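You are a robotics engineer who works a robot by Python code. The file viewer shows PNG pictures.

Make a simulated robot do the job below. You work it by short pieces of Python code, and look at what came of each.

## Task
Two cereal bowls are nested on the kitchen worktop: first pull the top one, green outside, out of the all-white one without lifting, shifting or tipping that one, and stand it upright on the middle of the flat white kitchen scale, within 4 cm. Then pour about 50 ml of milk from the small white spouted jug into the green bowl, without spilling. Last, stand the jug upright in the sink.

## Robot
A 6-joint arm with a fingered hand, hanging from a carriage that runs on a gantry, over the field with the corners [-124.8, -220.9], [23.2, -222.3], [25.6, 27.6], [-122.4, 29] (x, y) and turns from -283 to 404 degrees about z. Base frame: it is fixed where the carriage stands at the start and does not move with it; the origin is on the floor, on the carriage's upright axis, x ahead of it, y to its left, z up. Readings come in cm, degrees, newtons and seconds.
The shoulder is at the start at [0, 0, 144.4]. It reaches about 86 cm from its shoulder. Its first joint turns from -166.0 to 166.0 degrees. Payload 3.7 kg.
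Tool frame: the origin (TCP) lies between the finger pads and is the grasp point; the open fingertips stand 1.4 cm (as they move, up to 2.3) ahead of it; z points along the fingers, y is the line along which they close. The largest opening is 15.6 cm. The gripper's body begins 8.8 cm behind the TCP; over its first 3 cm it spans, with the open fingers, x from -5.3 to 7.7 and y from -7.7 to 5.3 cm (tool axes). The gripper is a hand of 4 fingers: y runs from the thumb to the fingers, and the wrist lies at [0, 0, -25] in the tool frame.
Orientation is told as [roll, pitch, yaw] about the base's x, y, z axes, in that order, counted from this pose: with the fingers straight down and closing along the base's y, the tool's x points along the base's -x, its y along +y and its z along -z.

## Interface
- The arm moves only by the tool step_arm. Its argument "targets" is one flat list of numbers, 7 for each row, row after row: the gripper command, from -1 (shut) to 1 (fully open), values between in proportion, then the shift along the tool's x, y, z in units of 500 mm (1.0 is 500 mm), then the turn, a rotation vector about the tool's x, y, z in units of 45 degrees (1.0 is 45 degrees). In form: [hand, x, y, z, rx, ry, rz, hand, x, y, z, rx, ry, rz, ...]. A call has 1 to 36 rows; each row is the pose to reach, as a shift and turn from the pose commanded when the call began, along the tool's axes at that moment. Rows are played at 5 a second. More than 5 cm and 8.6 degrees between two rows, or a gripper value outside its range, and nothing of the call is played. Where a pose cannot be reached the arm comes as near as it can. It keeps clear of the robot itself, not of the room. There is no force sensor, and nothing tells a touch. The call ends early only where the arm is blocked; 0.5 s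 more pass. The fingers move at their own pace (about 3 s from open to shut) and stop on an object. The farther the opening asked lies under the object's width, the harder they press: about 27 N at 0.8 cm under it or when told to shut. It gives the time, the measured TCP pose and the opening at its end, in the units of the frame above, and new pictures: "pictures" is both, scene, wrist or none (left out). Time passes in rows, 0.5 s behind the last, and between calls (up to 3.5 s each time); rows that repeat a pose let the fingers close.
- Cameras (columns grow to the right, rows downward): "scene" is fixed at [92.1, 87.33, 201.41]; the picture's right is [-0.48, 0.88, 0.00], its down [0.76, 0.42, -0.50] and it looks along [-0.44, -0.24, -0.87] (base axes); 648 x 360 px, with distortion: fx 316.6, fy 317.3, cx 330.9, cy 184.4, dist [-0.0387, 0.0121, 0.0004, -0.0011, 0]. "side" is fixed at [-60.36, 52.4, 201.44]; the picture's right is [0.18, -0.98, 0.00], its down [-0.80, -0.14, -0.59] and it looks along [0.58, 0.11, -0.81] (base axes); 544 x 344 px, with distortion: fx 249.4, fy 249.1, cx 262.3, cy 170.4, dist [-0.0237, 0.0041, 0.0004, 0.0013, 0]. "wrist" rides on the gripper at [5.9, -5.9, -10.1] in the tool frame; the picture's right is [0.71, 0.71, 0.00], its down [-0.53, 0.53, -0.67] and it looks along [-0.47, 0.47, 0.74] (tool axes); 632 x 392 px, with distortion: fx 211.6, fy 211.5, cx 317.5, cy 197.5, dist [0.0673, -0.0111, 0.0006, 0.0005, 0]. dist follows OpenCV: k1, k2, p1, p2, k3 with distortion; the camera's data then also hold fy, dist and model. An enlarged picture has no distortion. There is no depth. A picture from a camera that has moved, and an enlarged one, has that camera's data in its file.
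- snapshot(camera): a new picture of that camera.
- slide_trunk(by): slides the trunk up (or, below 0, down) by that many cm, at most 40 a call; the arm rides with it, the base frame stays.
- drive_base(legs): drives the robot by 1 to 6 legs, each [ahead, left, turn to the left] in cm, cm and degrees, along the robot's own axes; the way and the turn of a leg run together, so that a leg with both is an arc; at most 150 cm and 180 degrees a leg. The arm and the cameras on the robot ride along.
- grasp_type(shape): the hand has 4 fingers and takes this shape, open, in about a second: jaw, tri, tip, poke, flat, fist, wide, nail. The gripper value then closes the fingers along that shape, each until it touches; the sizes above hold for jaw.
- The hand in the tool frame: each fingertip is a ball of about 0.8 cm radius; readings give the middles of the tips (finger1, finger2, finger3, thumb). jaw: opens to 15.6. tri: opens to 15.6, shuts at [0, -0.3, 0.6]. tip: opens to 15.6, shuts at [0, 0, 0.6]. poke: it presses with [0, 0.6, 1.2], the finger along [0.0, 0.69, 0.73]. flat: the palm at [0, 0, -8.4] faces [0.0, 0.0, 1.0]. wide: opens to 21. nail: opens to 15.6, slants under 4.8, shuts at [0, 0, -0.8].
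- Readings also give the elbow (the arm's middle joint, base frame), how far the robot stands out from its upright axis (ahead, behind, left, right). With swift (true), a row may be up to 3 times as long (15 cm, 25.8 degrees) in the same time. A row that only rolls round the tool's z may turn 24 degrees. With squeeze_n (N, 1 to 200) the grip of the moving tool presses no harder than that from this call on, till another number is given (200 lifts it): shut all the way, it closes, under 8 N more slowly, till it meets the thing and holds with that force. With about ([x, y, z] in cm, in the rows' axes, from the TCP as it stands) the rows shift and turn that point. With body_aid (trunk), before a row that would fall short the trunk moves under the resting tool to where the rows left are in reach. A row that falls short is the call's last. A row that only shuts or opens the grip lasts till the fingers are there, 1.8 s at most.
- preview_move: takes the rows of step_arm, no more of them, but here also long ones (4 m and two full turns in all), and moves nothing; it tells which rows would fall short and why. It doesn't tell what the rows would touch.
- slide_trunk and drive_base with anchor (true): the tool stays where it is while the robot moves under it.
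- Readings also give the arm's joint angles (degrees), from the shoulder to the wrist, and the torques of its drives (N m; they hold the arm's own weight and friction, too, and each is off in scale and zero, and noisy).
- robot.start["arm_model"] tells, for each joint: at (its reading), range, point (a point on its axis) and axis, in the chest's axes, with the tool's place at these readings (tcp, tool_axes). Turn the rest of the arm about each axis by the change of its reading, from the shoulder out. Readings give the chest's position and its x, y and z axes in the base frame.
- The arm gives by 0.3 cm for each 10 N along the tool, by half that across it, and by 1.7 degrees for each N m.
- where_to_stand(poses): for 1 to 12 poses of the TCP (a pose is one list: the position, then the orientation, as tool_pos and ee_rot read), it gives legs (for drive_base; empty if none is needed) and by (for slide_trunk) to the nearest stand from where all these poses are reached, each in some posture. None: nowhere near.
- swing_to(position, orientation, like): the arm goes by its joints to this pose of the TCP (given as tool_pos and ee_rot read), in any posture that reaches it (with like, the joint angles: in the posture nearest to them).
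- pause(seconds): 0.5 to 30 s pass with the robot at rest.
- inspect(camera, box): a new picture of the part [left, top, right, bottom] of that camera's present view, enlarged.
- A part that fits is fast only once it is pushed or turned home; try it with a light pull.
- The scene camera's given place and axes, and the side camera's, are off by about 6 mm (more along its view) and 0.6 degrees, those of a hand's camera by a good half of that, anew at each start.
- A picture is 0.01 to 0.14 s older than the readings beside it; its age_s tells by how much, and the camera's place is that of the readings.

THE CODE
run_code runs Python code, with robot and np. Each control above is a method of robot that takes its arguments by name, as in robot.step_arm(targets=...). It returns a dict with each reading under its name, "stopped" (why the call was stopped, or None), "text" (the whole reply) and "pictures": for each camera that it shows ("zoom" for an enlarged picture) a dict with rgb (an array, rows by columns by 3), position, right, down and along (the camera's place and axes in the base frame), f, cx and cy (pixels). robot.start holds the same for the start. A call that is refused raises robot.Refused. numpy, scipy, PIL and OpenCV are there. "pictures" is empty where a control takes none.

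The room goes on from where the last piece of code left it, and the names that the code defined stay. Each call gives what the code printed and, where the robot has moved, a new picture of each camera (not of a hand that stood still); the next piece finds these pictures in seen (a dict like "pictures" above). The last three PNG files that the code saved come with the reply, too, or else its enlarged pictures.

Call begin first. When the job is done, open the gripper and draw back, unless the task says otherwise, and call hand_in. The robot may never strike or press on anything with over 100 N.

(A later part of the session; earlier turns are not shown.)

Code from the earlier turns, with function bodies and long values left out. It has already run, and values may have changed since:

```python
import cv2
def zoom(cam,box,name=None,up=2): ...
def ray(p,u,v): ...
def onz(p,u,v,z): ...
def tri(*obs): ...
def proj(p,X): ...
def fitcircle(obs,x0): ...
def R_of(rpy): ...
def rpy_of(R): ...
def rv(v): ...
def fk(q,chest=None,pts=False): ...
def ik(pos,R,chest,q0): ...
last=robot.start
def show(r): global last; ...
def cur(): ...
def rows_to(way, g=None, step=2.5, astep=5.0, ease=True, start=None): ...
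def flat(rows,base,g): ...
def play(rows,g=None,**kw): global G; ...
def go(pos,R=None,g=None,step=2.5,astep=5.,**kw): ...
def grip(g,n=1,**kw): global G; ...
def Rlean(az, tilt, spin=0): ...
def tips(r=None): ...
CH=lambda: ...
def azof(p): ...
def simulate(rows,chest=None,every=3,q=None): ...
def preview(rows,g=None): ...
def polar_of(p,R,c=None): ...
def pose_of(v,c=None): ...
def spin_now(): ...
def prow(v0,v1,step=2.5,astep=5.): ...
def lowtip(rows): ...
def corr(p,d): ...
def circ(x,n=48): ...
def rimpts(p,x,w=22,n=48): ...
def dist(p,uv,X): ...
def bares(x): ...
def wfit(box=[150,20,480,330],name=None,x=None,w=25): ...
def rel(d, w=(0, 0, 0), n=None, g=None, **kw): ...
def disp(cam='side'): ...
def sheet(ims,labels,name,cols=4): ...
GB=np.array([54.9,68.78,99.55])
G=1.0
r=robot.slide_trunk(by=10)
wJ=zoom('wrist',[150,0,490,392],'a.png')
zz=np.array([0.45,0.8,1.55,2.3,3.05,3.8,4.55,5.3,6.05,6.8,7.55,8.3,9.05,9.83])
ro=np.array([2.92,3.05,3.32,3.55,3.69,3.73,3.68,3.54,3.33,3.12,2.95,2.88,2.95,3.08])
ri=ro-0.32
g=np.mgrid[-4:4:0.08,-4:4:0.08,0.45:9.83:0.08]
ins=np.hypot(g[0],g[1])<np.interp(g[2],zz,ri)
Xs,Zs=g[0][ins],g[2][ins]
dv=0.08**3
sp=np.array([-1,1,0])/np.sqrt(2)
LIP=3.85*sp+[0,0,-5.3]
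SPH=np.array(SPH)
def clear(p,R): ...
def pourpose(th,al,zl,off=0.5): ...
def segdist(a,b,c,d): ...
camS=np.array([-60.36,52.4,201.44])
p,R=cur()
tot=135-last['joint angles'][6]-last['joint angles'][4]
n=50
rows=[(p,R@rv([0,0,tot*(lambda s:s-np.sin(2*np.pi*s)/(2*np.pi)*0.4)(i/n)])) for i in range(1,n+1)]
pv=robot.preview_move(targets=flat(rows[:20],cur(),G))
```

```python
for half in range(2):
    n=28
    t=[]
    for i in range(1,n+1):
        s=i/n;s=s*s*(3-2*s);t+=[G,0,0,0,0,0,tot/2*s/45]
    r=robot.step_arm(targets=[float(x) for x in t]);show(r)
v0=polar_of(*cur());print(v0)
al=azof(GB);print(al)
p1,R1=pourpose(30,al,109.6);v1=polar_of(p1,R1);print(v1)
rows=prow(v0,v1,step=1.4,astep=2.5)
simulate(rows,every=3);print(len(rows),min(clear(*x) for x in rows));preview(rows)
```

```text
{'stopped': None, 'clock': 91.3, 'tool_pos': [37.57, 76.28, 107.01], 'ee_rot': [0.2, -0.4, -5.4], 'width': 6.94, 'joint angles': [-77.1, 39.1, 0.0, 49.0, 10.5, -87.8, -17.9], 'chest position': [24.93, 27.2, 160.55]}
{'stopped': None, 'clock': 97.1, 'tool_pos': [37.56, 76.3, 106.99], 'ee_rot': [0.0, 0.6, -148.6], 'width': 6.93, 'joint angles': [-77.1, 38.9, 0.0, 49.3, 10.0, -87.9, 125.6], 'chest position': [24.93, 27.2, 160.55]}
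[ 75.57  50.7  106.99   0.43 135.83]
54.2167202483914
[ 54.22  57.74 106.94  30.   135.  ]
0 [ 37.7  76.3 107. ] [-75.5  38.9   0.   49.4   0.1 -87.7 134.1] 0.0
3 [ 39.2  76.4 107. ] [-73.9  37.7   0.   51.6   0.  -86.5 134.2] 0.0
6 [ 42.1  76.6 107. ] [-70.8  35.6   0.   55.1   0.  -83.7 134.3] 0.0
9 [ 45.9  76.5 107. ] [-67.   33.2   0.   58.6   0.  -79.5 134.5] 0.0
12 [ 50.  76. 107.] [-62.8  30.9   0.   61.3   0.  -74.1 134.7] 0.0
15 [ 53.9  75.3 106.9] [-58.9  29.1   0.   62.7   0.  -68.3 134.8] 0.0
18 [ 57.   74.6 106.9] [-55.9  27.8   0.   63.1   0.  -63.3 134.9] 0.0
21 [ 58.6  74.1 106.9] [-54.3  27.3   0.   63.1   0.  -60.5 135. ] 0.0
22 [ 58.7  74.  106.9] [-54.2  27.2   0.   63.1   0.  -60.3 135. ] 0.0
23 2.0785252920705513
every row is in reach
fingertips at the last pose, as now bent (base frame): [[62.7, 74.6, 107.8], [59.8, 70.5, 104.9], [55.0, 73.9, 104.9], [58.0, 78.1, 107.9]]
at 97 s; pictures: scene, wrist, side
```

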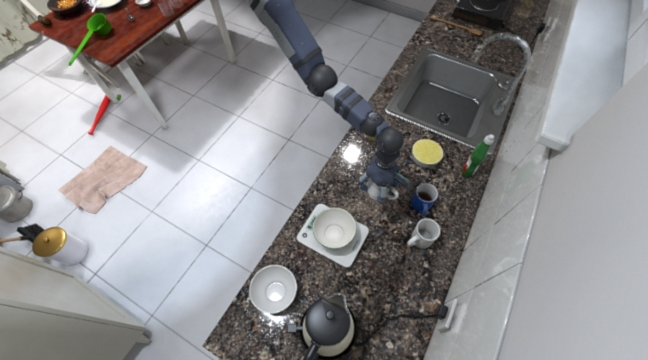

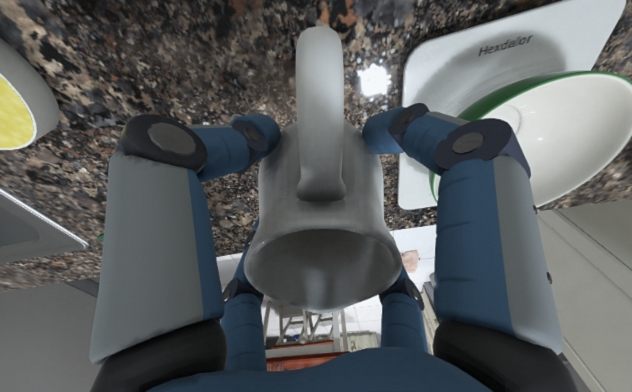

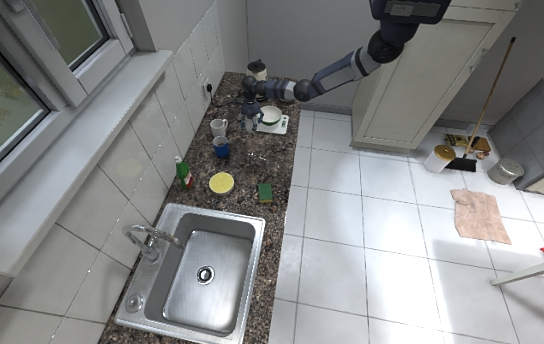

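```python
r=play(rows)
r=robot.slide_trunk(by=-4.5,anchor=True);show(r)
def lipnow():
    p,R=cur();return (p+R@LIP).round(2),round(float(np.degrees(np.arccos(-R[2,2]))),2),round(float(clear(p,R)),2)
print(lipnow())
ZL=lambda th:float(np.interp(th,[30,40,50,55,60,65,70,75,80,85],[109.6,108.3,106.3,105.3,104.5,104.0,103.6,103.2,102.9,102.6]))
def tiltrows(t0,t1,n,ease=True):
    out=[]
    for i in range(1,n+1):
        s=i/n;s=s*s*(3-2*s) if ease else s;th=t0+(t1-t0)*s;out.append(pourpose(th,al,ZL(th)))
    return out
rows=tiltrows(30,48,16);simulate(rows+tiltrows(48,82,6),every=3)
r=play(rows);print(lipnow())
wJ=zoom('wrist',[150,100,490,392],'a.png')
dJ=zoom('side',[240,80,305,140],'b.png')
sJ=zoom('scene',[295,185,375,268],'c.png')
```

```text
{'stopped': None, 'clock': 102.0, 'tool_pos': [58.64, 74.11, 106.87], 'ee_rot': [-22.0, 20.4, -174.5], 'width': 6.9, 'joint angles': [-54.0, 27.5, 0.0, 62.5, -0.7, -60.3, 135.2], 'chest position': [24.86, 27.32, 160.82]}
{'stopped': None, 'clock': 103.3, 'tool_pos': [58.68, 74.13, 106.88], 'ee_rot': [-21.9, 20.4, -174.5], 'width': 6.83, 'joint angles': [-53.9, 27.1, 0.0, 72.4, -1.1, -69.9, 135.5], 'chest position': [24.93, 27.32, 156.41]}
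(array([ 55.22,  69.27, 109.59]), 29.58, 2.08)
0 [ 58.7  74.  106.9] [-54.1  26.5   0.   73.1  -0.2 -69.4 135.1] 0.0
3 [ 58.8  74.1 106.9] [-54.1  24.8   0.   74.5  -0.2 -66.5 135. ] 0.0
6 [ 58.9  74.3 106.8] [-54.1  22.    0.   76.4  -0.1 -61.1 135. ] 0.0
9 [ 58.9  74.4 106.5] [-54.1  19.1   0.   77.4  -0.1 -54.2 135. ] 0.0
12 [ 59.   74.5 106.2] [-54.1  17.    0.   77.2  -0.1 -47.9 135. ] 0.0
15 [ 59.   74.5 106. ] [-54.1  16.2   0.   76.9  -0.1 -45.2 135. ] 0.0
18 [ 59.   74.4 105.2] [-54.1  10.8   0.   69.6  -0.1 -15.4 135. ] 0.0
21 [ 58.6  73.9 105.9] [-54.1  11.4   0.   53.4  -0.2  17.2 134.9] 0.0
{'stopped': None, 'clock': 106.7, 'tool_pos': [58.9, 74.24, 106.04], 'ee_rot': [-38.1, 31.6, 177.9], 'width': 6.84, 'joint angles': [-54.1, 16.2, 0.0, 77.3, 0.0, -45.6, 135.0], 'chest position': [24.93, 27.32, 156.41]}
(array([ 55.08,  68.96, 106.74]), 47.91, 1.57)
at 108 s; pictures: scene, wrist, side, a.png, b.png, c.png
```

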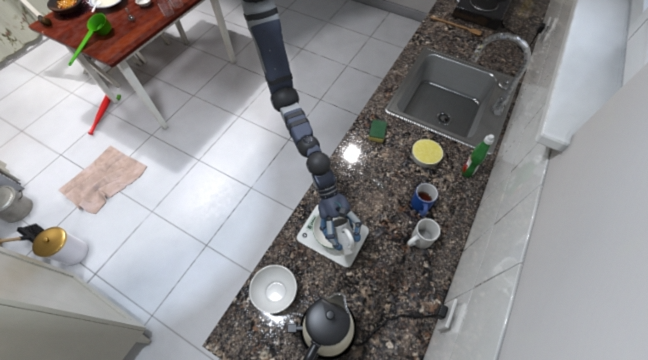

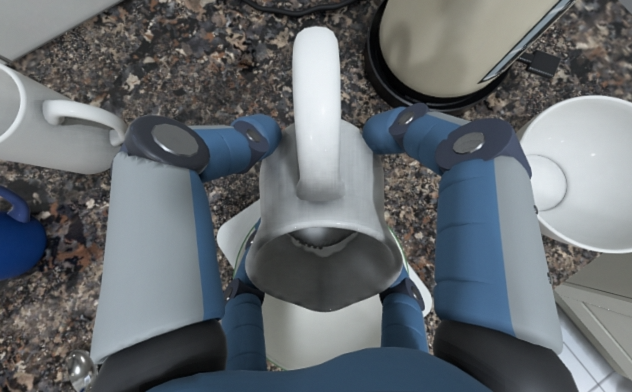

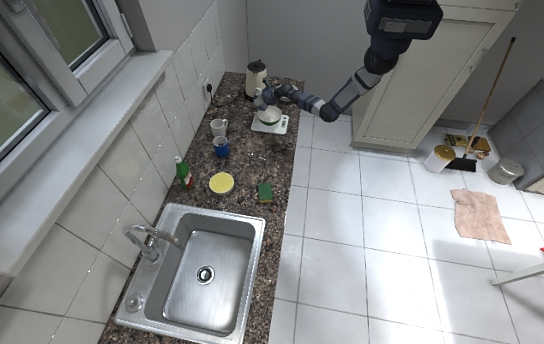

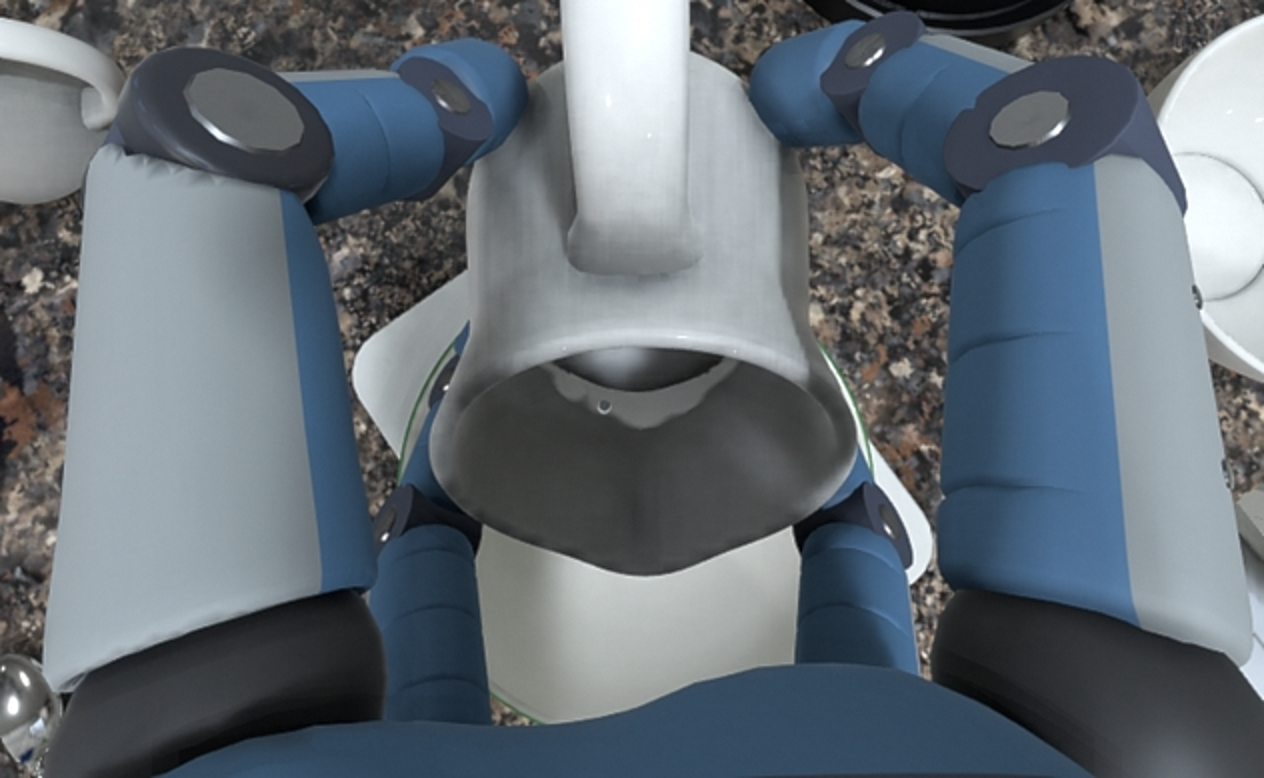

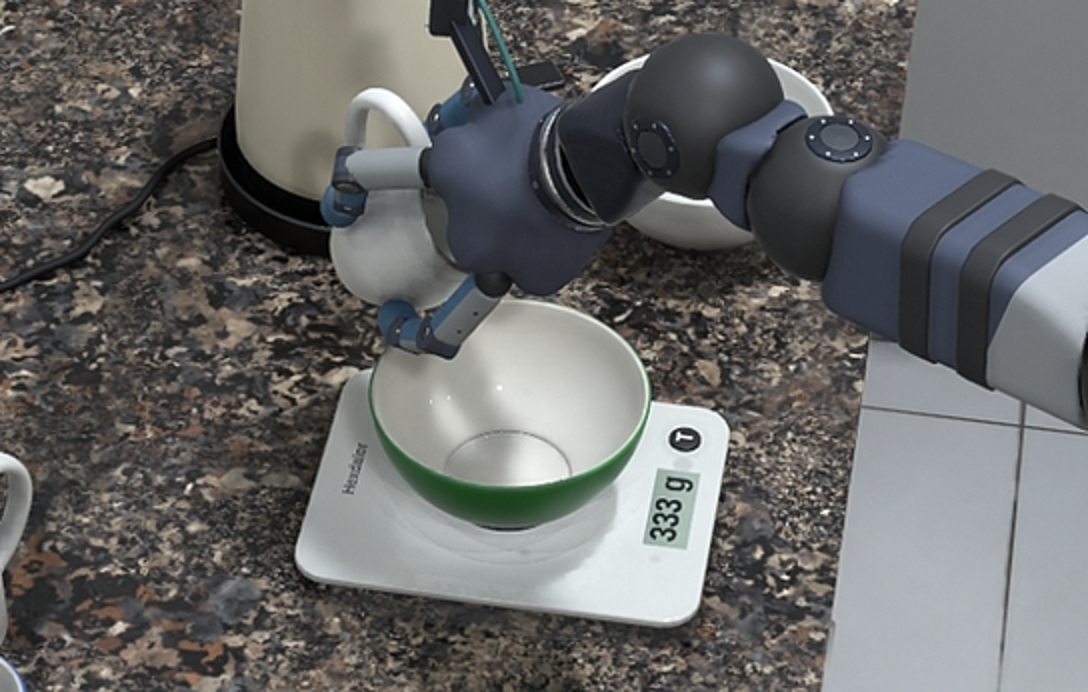

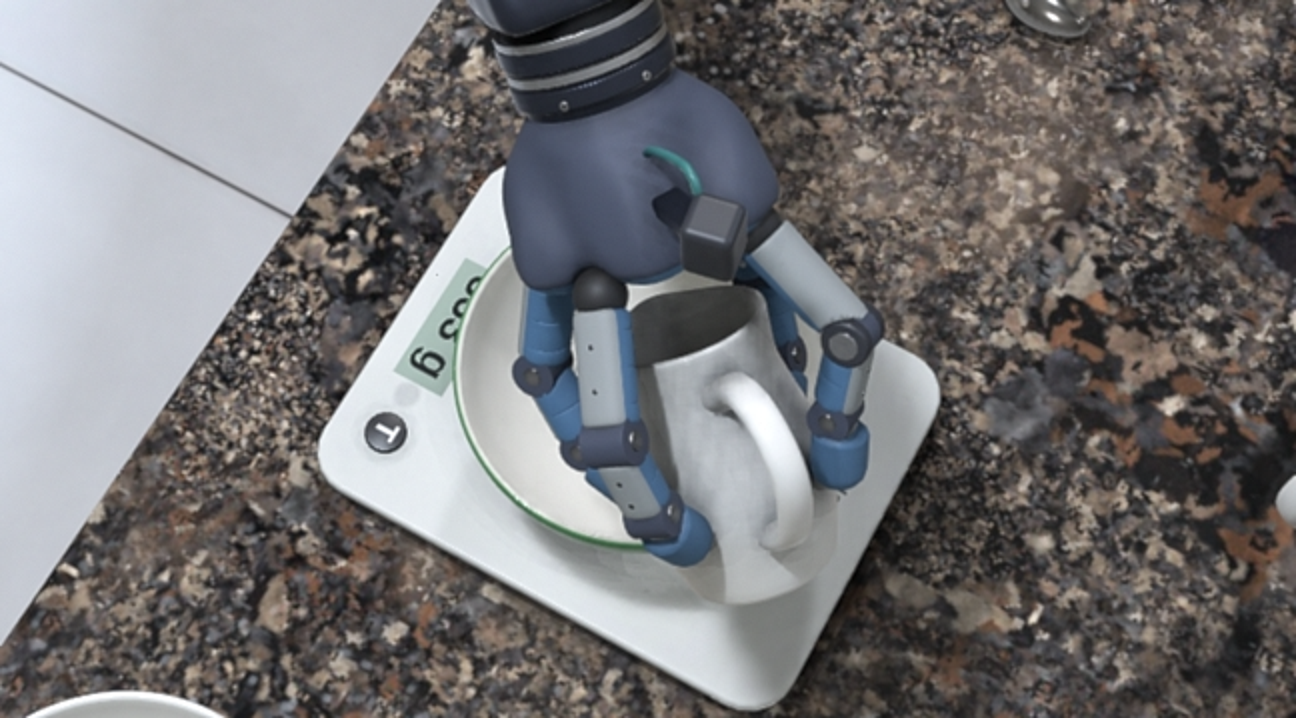

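```python
TH=48.
def tilt(t1,n=None,hold=0):
    global TH,last
    n=n or int(max(2,np.ceil(abs(t1-TH)/0.8)))
    rows=tiltrows(TH,t1,n);rows+= [rows[-1]]*hold
    r=robot.step_arm(targets=flat(rows,pourpose(TH,al,ZL(TH)),G));last=r;TH=t1
    if r['stopped'] or 'out of reach' in r['text']: print(r['text'])
    return r
def lipview():
    z=robot.inspect(camera='wrist',box=[240,215,400,365])['pictures']['zoom']['rgb']
    h,w=z.shape[:2];z=z[:,(w-int(h*1.15))//2:(w+int(h*1.15))//2]
    z=(255*(z/255.)**0.7).astype('u1')
    return cv2.resize(z,(292,254),interpolation=cv2.INTER_AREA)
def panel(): return np.vstack([lipview(),disp()])
ims=[];lb=[]
for t in (52,55,57):
    tilt(t,hold=2);ims.append(panel());lb.append(f"{t} {lipnow()[1]} t={last['clock']}");print(lipnow(),last['width'])
sheet(ims,lb,'a.png')
```

```text
(array([ 55.16,  69.13, 105.99]), 51.93, 1.57) 6.84
(array([ 55.22,  69.05, 105.37]), 55.04, 1.42) 6.83
(array([ 55.01,  69.04, 104.89]), 57.11, 1.2) 6.83
at 113 s; pictures: scene, wrist, side, a.png
```

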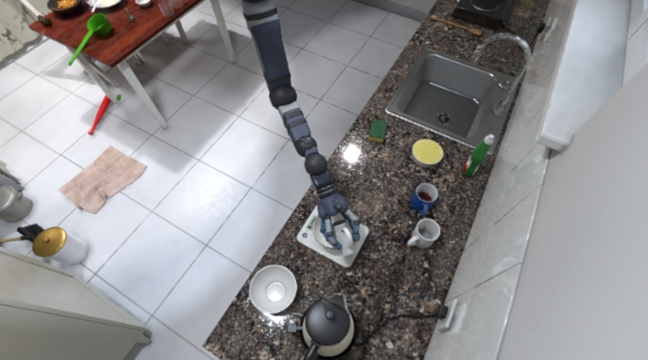

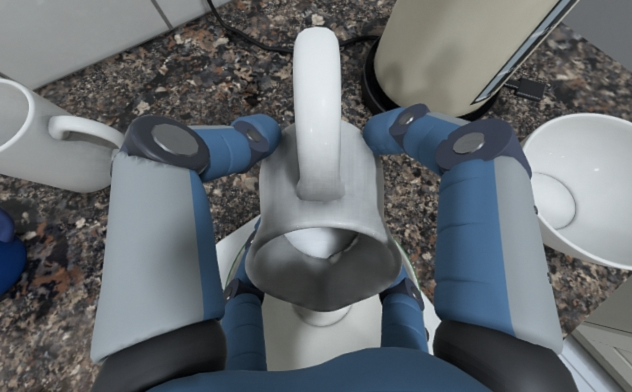

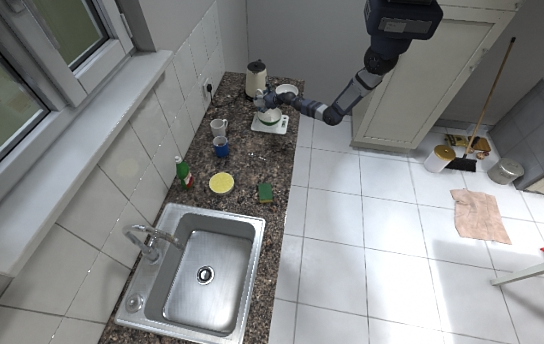

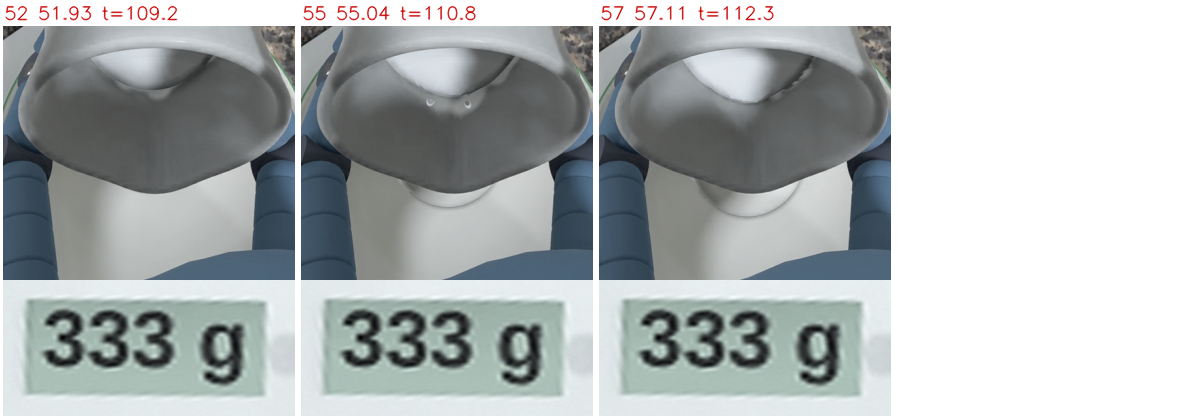

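```python
ims=[];lb=[]
for t in (59,61,63):
    tilt(t,hold=2);ims.append(panel());lb.append(f"{t} {lipnow()[1]} t={last['clock']}");print(lipnow(),last['width'])
sheet(ims,lb,'a.png')
```

```text
(array([ 55.01,  69.1 , 104.63]), 59.04, 1.23) 6.83
(array([ 55.16,  69.2 , 104.48]), 60.95, 1.42) 6.83
(array([ 55.19,  69.15, 104.14]), 62.95, 1.33) 6.83
at 118 s; pictures: scene, wrist, side, a.png
```

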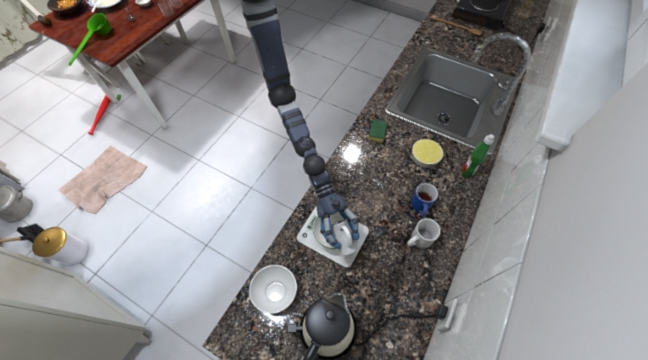

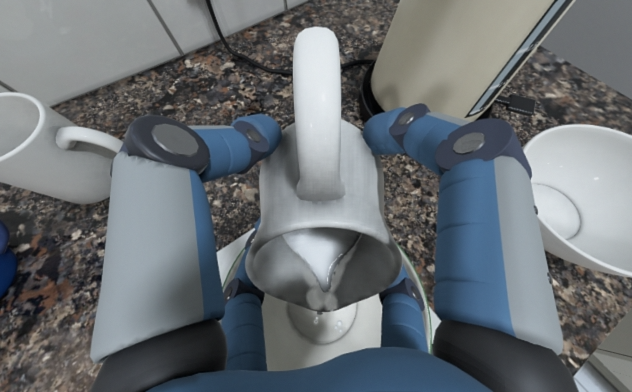

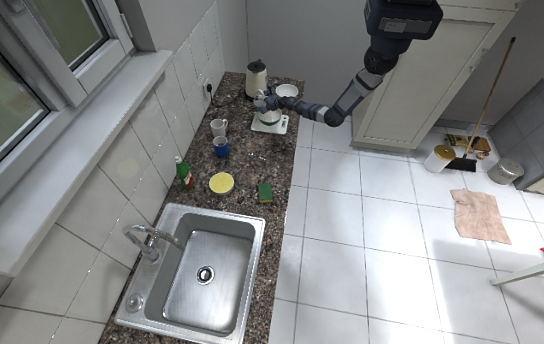

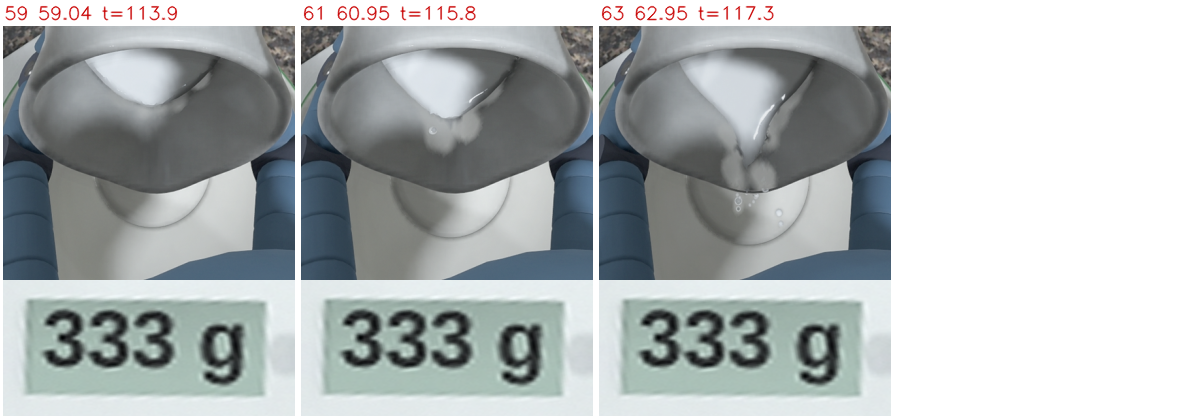

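```python
OFF=lambda th:float(np.interp(th,[63,67],[0.5,-1.0]))
def PP(th): return pourpose(th,al,ZL(th),OFF(th))
print([round(clear(*PP(t)),2) for t in (63,65,67,70,73,76,79)])
def tilt(t1,n=None,hold=0):
    global TH,last
    n=n or int(max(2,np.ceil(abs(t1-TH)/0.8)))
    rows=[PP(TH+(t1-TH)*(lambda s:s*s*(3-2*s))(i/n)) for i in range(1,n+1)];rows+=[rows[-1]]*hold
    r=robot.step_arm(targets=flat(rows,PP(TH),G));last=r;TH=t1
    if r['stopped'] or 'out of reach' in r['text']: print(r['text'])
    return r
ims=[];lb=[]
tilt(68,n=8);ims.append(panel());lb.append(f"{lipnow()[1]} t={last['clock']}")
dJ=zoom('side',[245,95,297,140],'b.png')
for k in range(2):
    last=robot.pause(seconds=0.7);ims.append(panel());lb.append(f"{lipnow()[1]} t={last['clock']}")
print(lipnow(),last['width'])
sheet(ims,lb,'a.png')
```

```text
[np.float64(1.39), np.float64(1.34), np.float64(1.43), np.float64(1.63), np.float64(1.79), np.float64(1.77), np.float64(1.78)]
(array([ 54.3 ,  67.95, 103.7 ]), 68.18, 1.47) 6.83
at 127 s; pictures: scene, wrist, side, b.png, a.png
```

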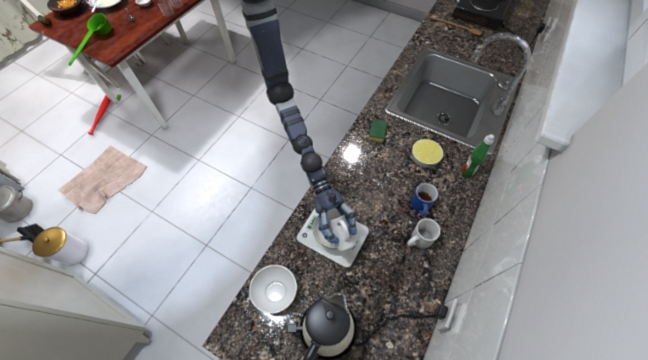

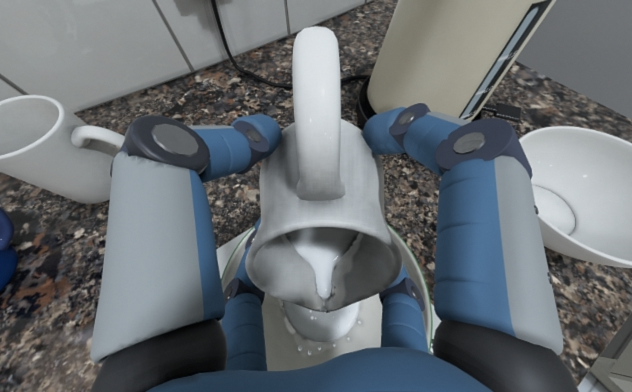

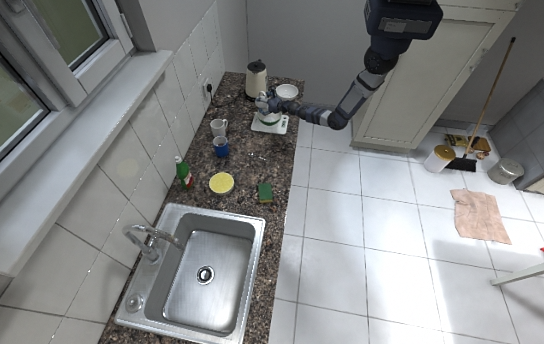

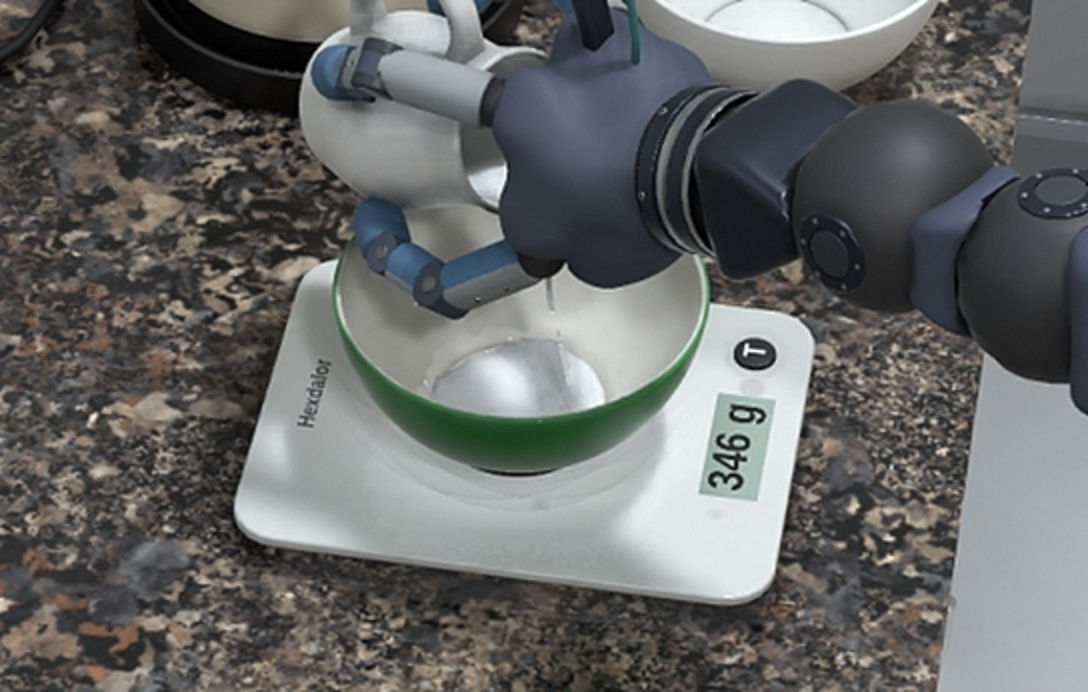

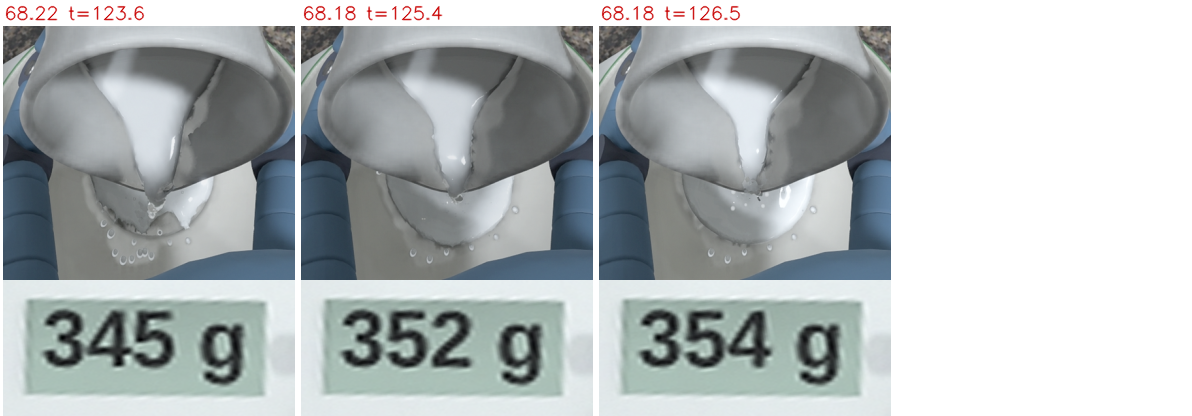

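```python
ims=[panel()];lb=['before']
tilt(72,n=8);ims.append(panel());lb.append(f"{lipnow()[1]} t={last['clock']}")
for k in range(2):
    last=robot.pause(seconds=0.7);ims.append(panel());lb.append(f"{lipnow()[1]} t={last['clock']}")
dJ=zoom('side',[245,95,297,140],'b.png')
print(lipnow(),last['width'])
sheet(ims,lb,'a.png')
```

```text
(array([ 54.24,  67.93, 103.36]), 71.96, 1.67) 6.83
at 133 s; pictures: scene, wrist, side, b.png, a.png
```

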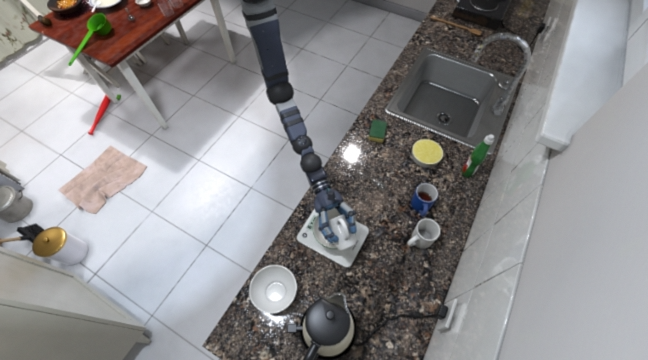

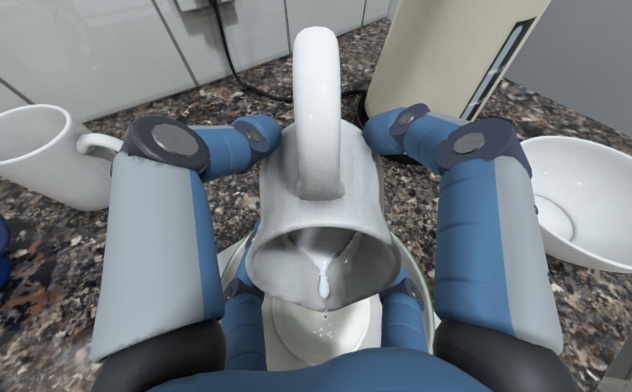

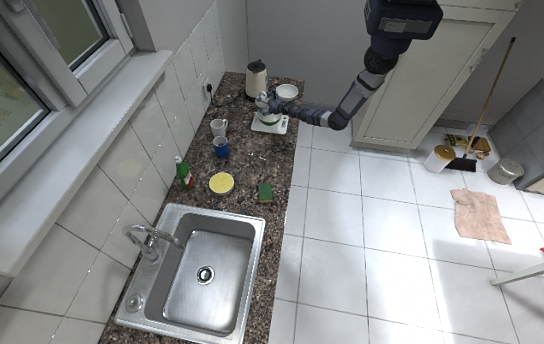

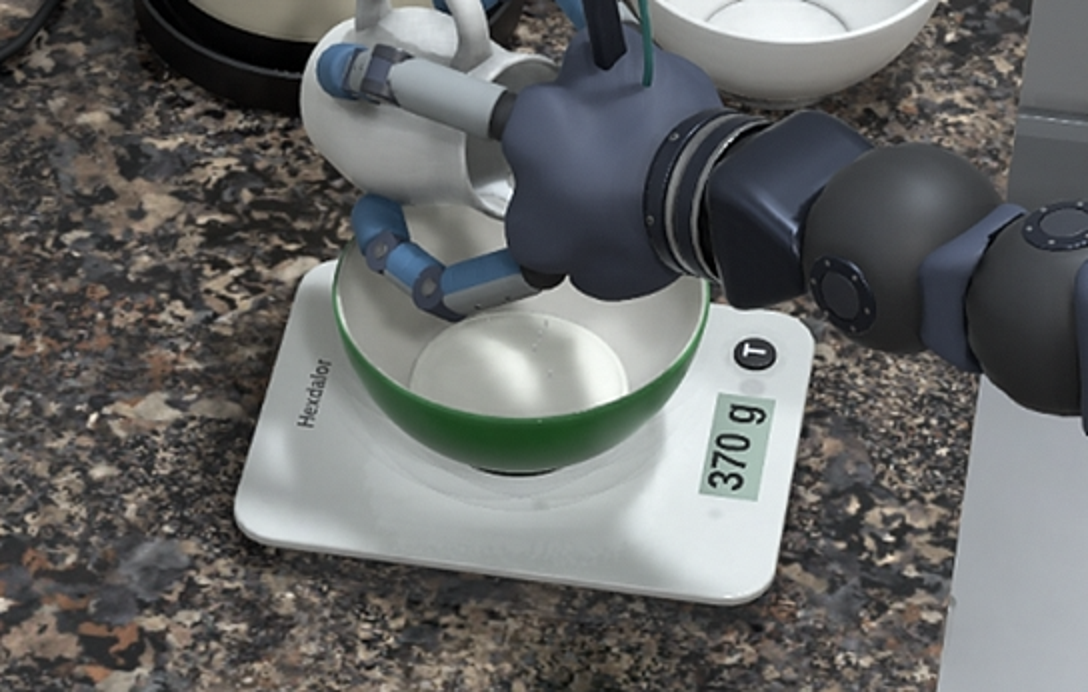

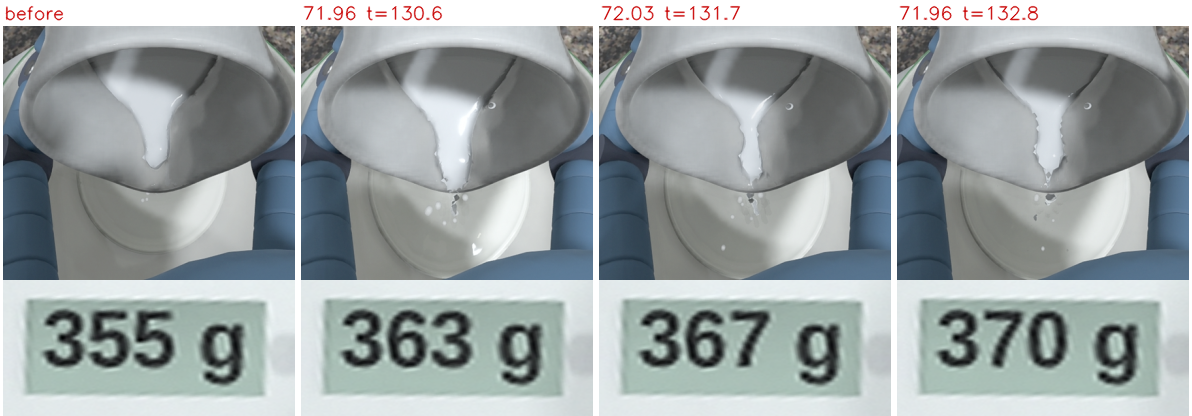

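```python
ims=[panel()];lb=['before']
tilt(75.2,n=7);ims.append(panel());lb.append(f"{lipnow()[1]} t={last['clock']}")
for k in range(2):
    last=robot.pause(seconds=0.7);ims.append(panel());lb.append(f"{lipnow()[1]} t={last['clock']}")
dJ=zoom('side',[245,95,297,140],'b.png')
print(lipnow(),last['width'])
sheet(ims,lb,'a.png')
```

```text
(array([ 54.27,  67.91, 103.2 ]), 75.02, 1.79) 6.83
at 140 s; pictures: scene, wrist, side, b.png, a.png
```

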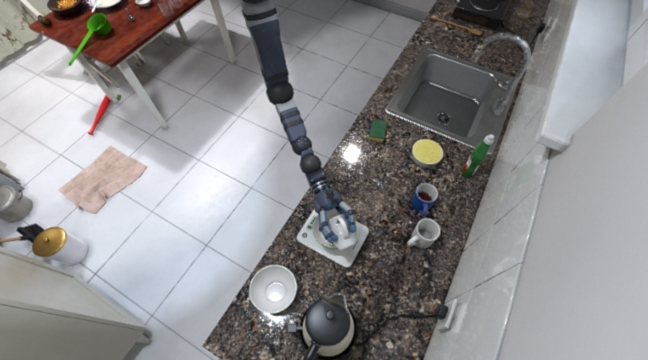

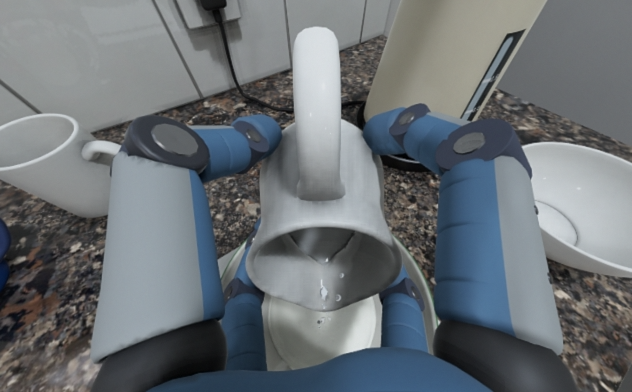

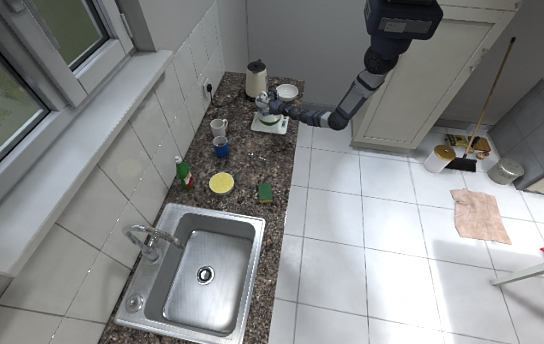

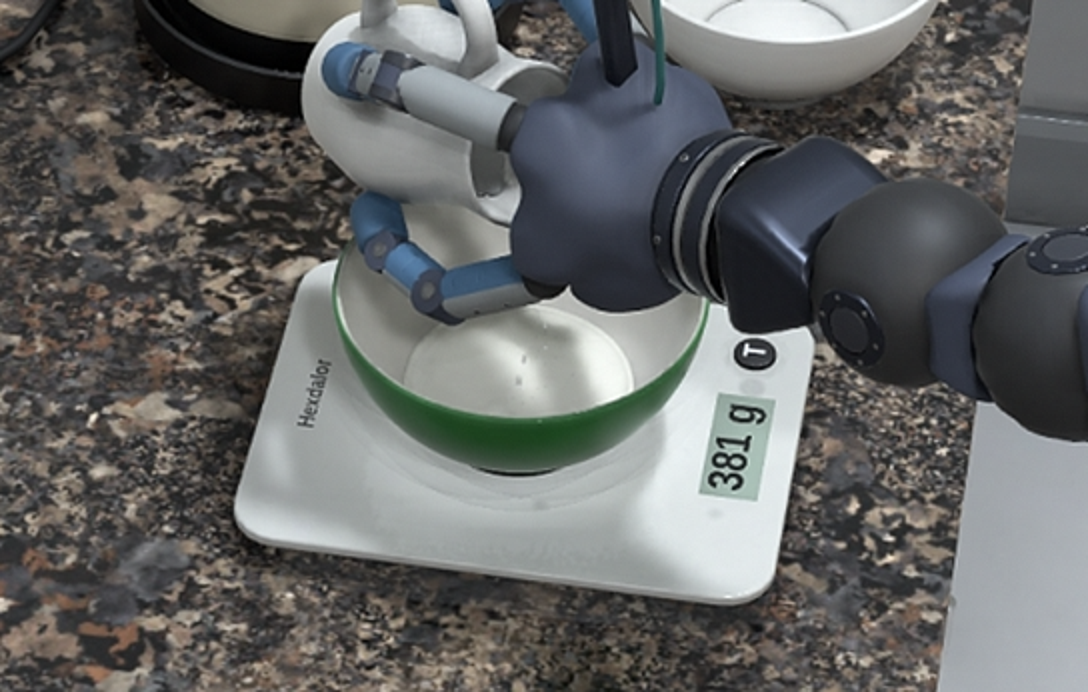

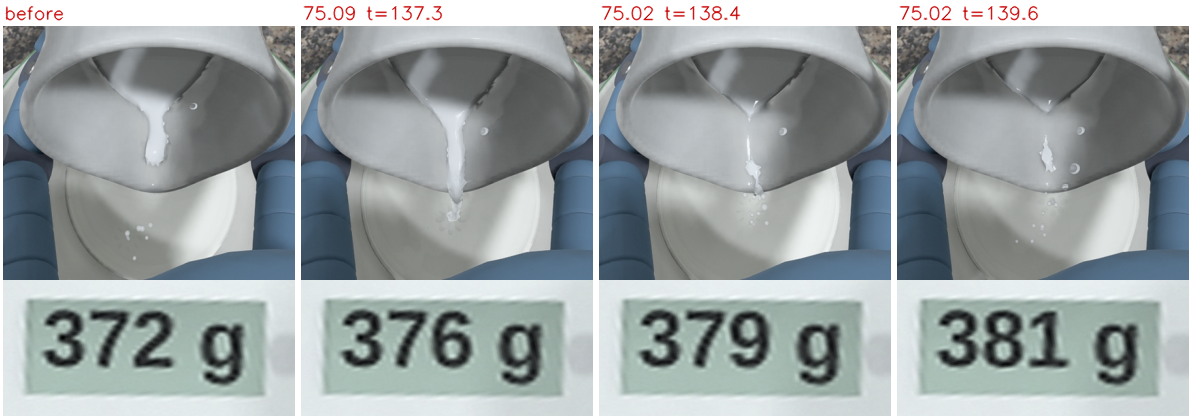

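```python
ims=[panel()];lb=['before']
tilt(75.8,n=2,hold=4);ims.append(panel());lb.append(f"{lipnow()[1]} t={last['clock']}")
tilt(55,n=10);ims.append(panel());lb.append(f"{lipnow()[1]} t={last['clock']}")
tilt(45,n=8,hold=5);ims.append(panel());lb.append(f"{lipnow()[1]} t={last['clock']}")
dJ=zoom('side',[245,95,297,140],'b.png')
print(lipnow(),last['width'])
sheet(ims,lb,'a.png')
```

```text
(array([ 55.28,  69.14, 107.28]), 45.11, 1.71) 6.83
at 152 s; pictures: scene, wrist, side, b.png, a.png
```

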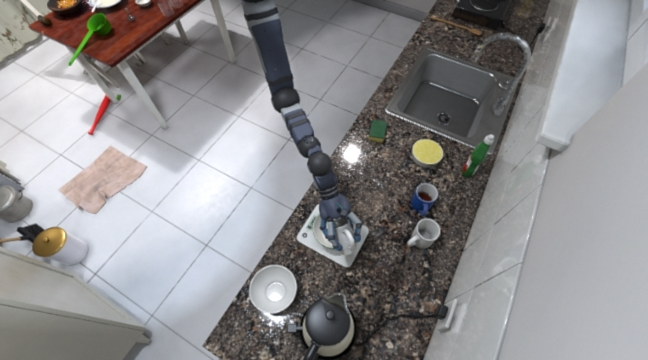

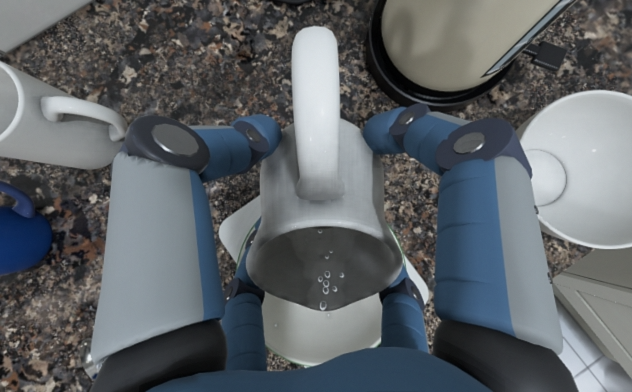

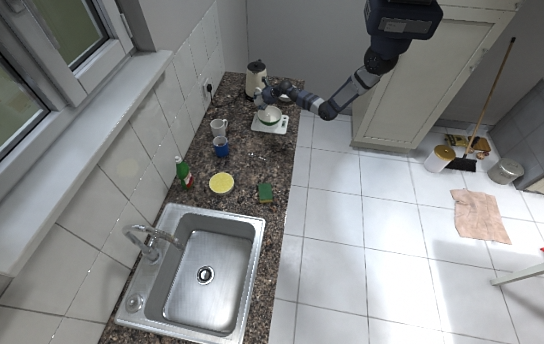

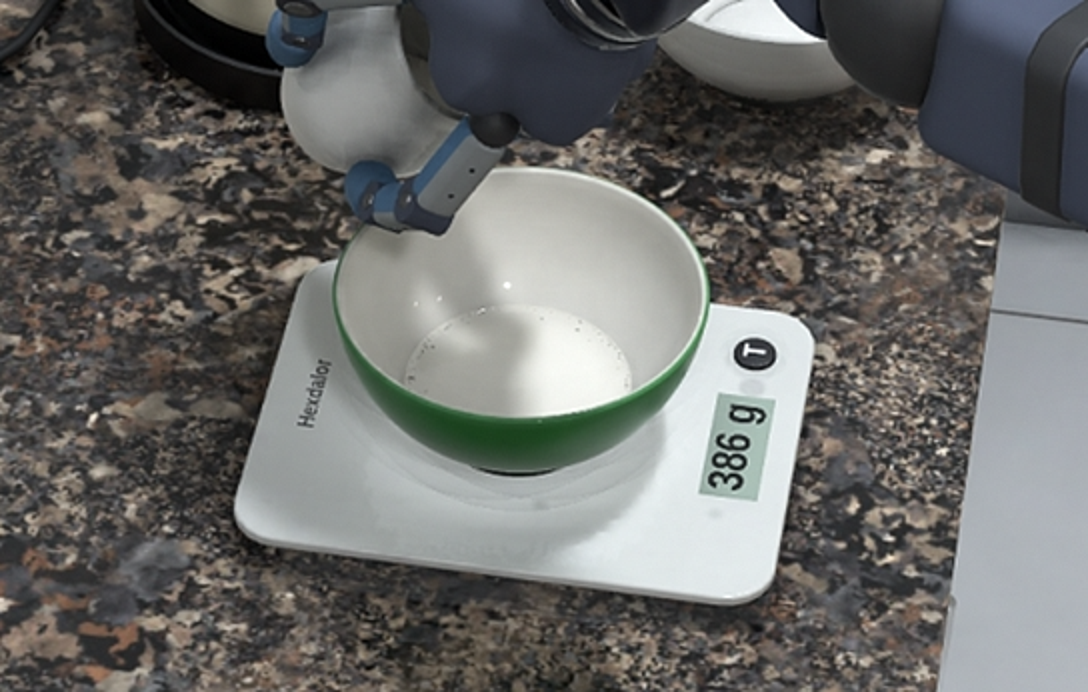

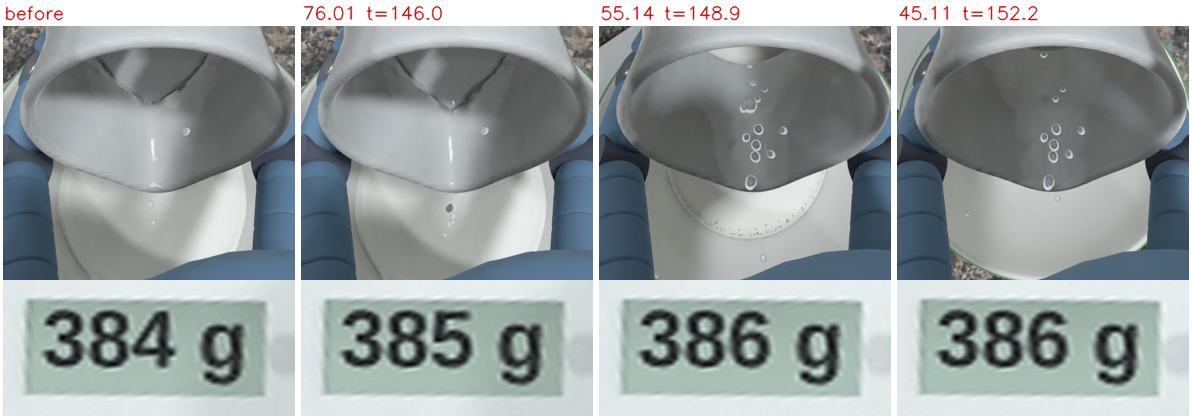

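```python
tilt(30,n=12)
r=robot.slide_trunk(by=4.2);show(r)
v0=polar_of(*cur());print(v0)
v1=np.array([75,50.8,105.8,0,135])
rows=prow(v0,v1,step=1.4,astep=2.5)
simulate(rows,every=4);print(len(rows),min(clear(*x) for x in rows))
pv=robot.preview_move(targets=flat(rows,cur(),G));print(pv['text'])
if 'every row is in reach' in pv['text']:
    r=play(rows)
sJ=zoom('scene',[290,175,400,272],'b.png')
dJ=zoom('side',[225,95,297,162],'c.png')
```

```text
{'stopped': None, 'clock': 156.3, 'tool_pos': [58.67, 73.9, 111.02], 'ee_rot': [-22.4, 20.6, -175.1], 'width': 6.83, 'joint angles': [-53.8, 26.5, 0.0, 73.8, -1.0, -70.4, 135.8], 'chest position': [24.9, 27.29, 160.26]}
[ 54.08  57.56 111.02  30.07 134.9 ]
0 [ 58.6  73.9 111. ] [-54.2  26.5   0.   73.7   0.  -70.3 135.1] 0.0
4 [ 56.3  74.6 110.4] [-56.4  27.5   0.   72.2   0.  -73.  135.1] 0.0
8 [ 52.   75.6 109.4] [-60.7  29.7   0.   68.5   0.  -77.6 135.1] 0.0
12 [ 46.9  76.3 108.1] [-65.8  32.7   0.   62.4   0.  -81.9 135. ] 0.0
16 [ 42.2  76.5 106.9] [-70.7  36.2   0.   54.4   0.  -84.5 135. ] 0.0
20 [ 38.9  76.4 106. ] [-74.1  39.4   0.   47.    0.  -85.  135. ] 0.0
23 [ 38.   76.4 105.8] [-75.   40.4   0.   44.6   0.  -84.9 135. ] 0.0
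24 3.8742780942785657
every row is in reach
fingertips at the last pose, as now bent (base frame): [[41.7, 78.5, 105.3], [40.2, 72.8, 105.3], [34.6, 74.4, 105.3], [36.1, 80.0, 105.3]]
{'stopped': None, 'clock': 161.6, 'tool_pos': [38.08, 76.53, 106.05], 'ee_rot': [-0.1, 0.2, -150.1], 'width': 6.83, 'joint angles': [-75.2, 40.6, 0.0, 44.2, 0.9, -84.7, 134.4], 'chest position': [24.9, 27.29, 160.27]}
at 162 s; pictures: scene, wrist, side, b.png, c.png
```

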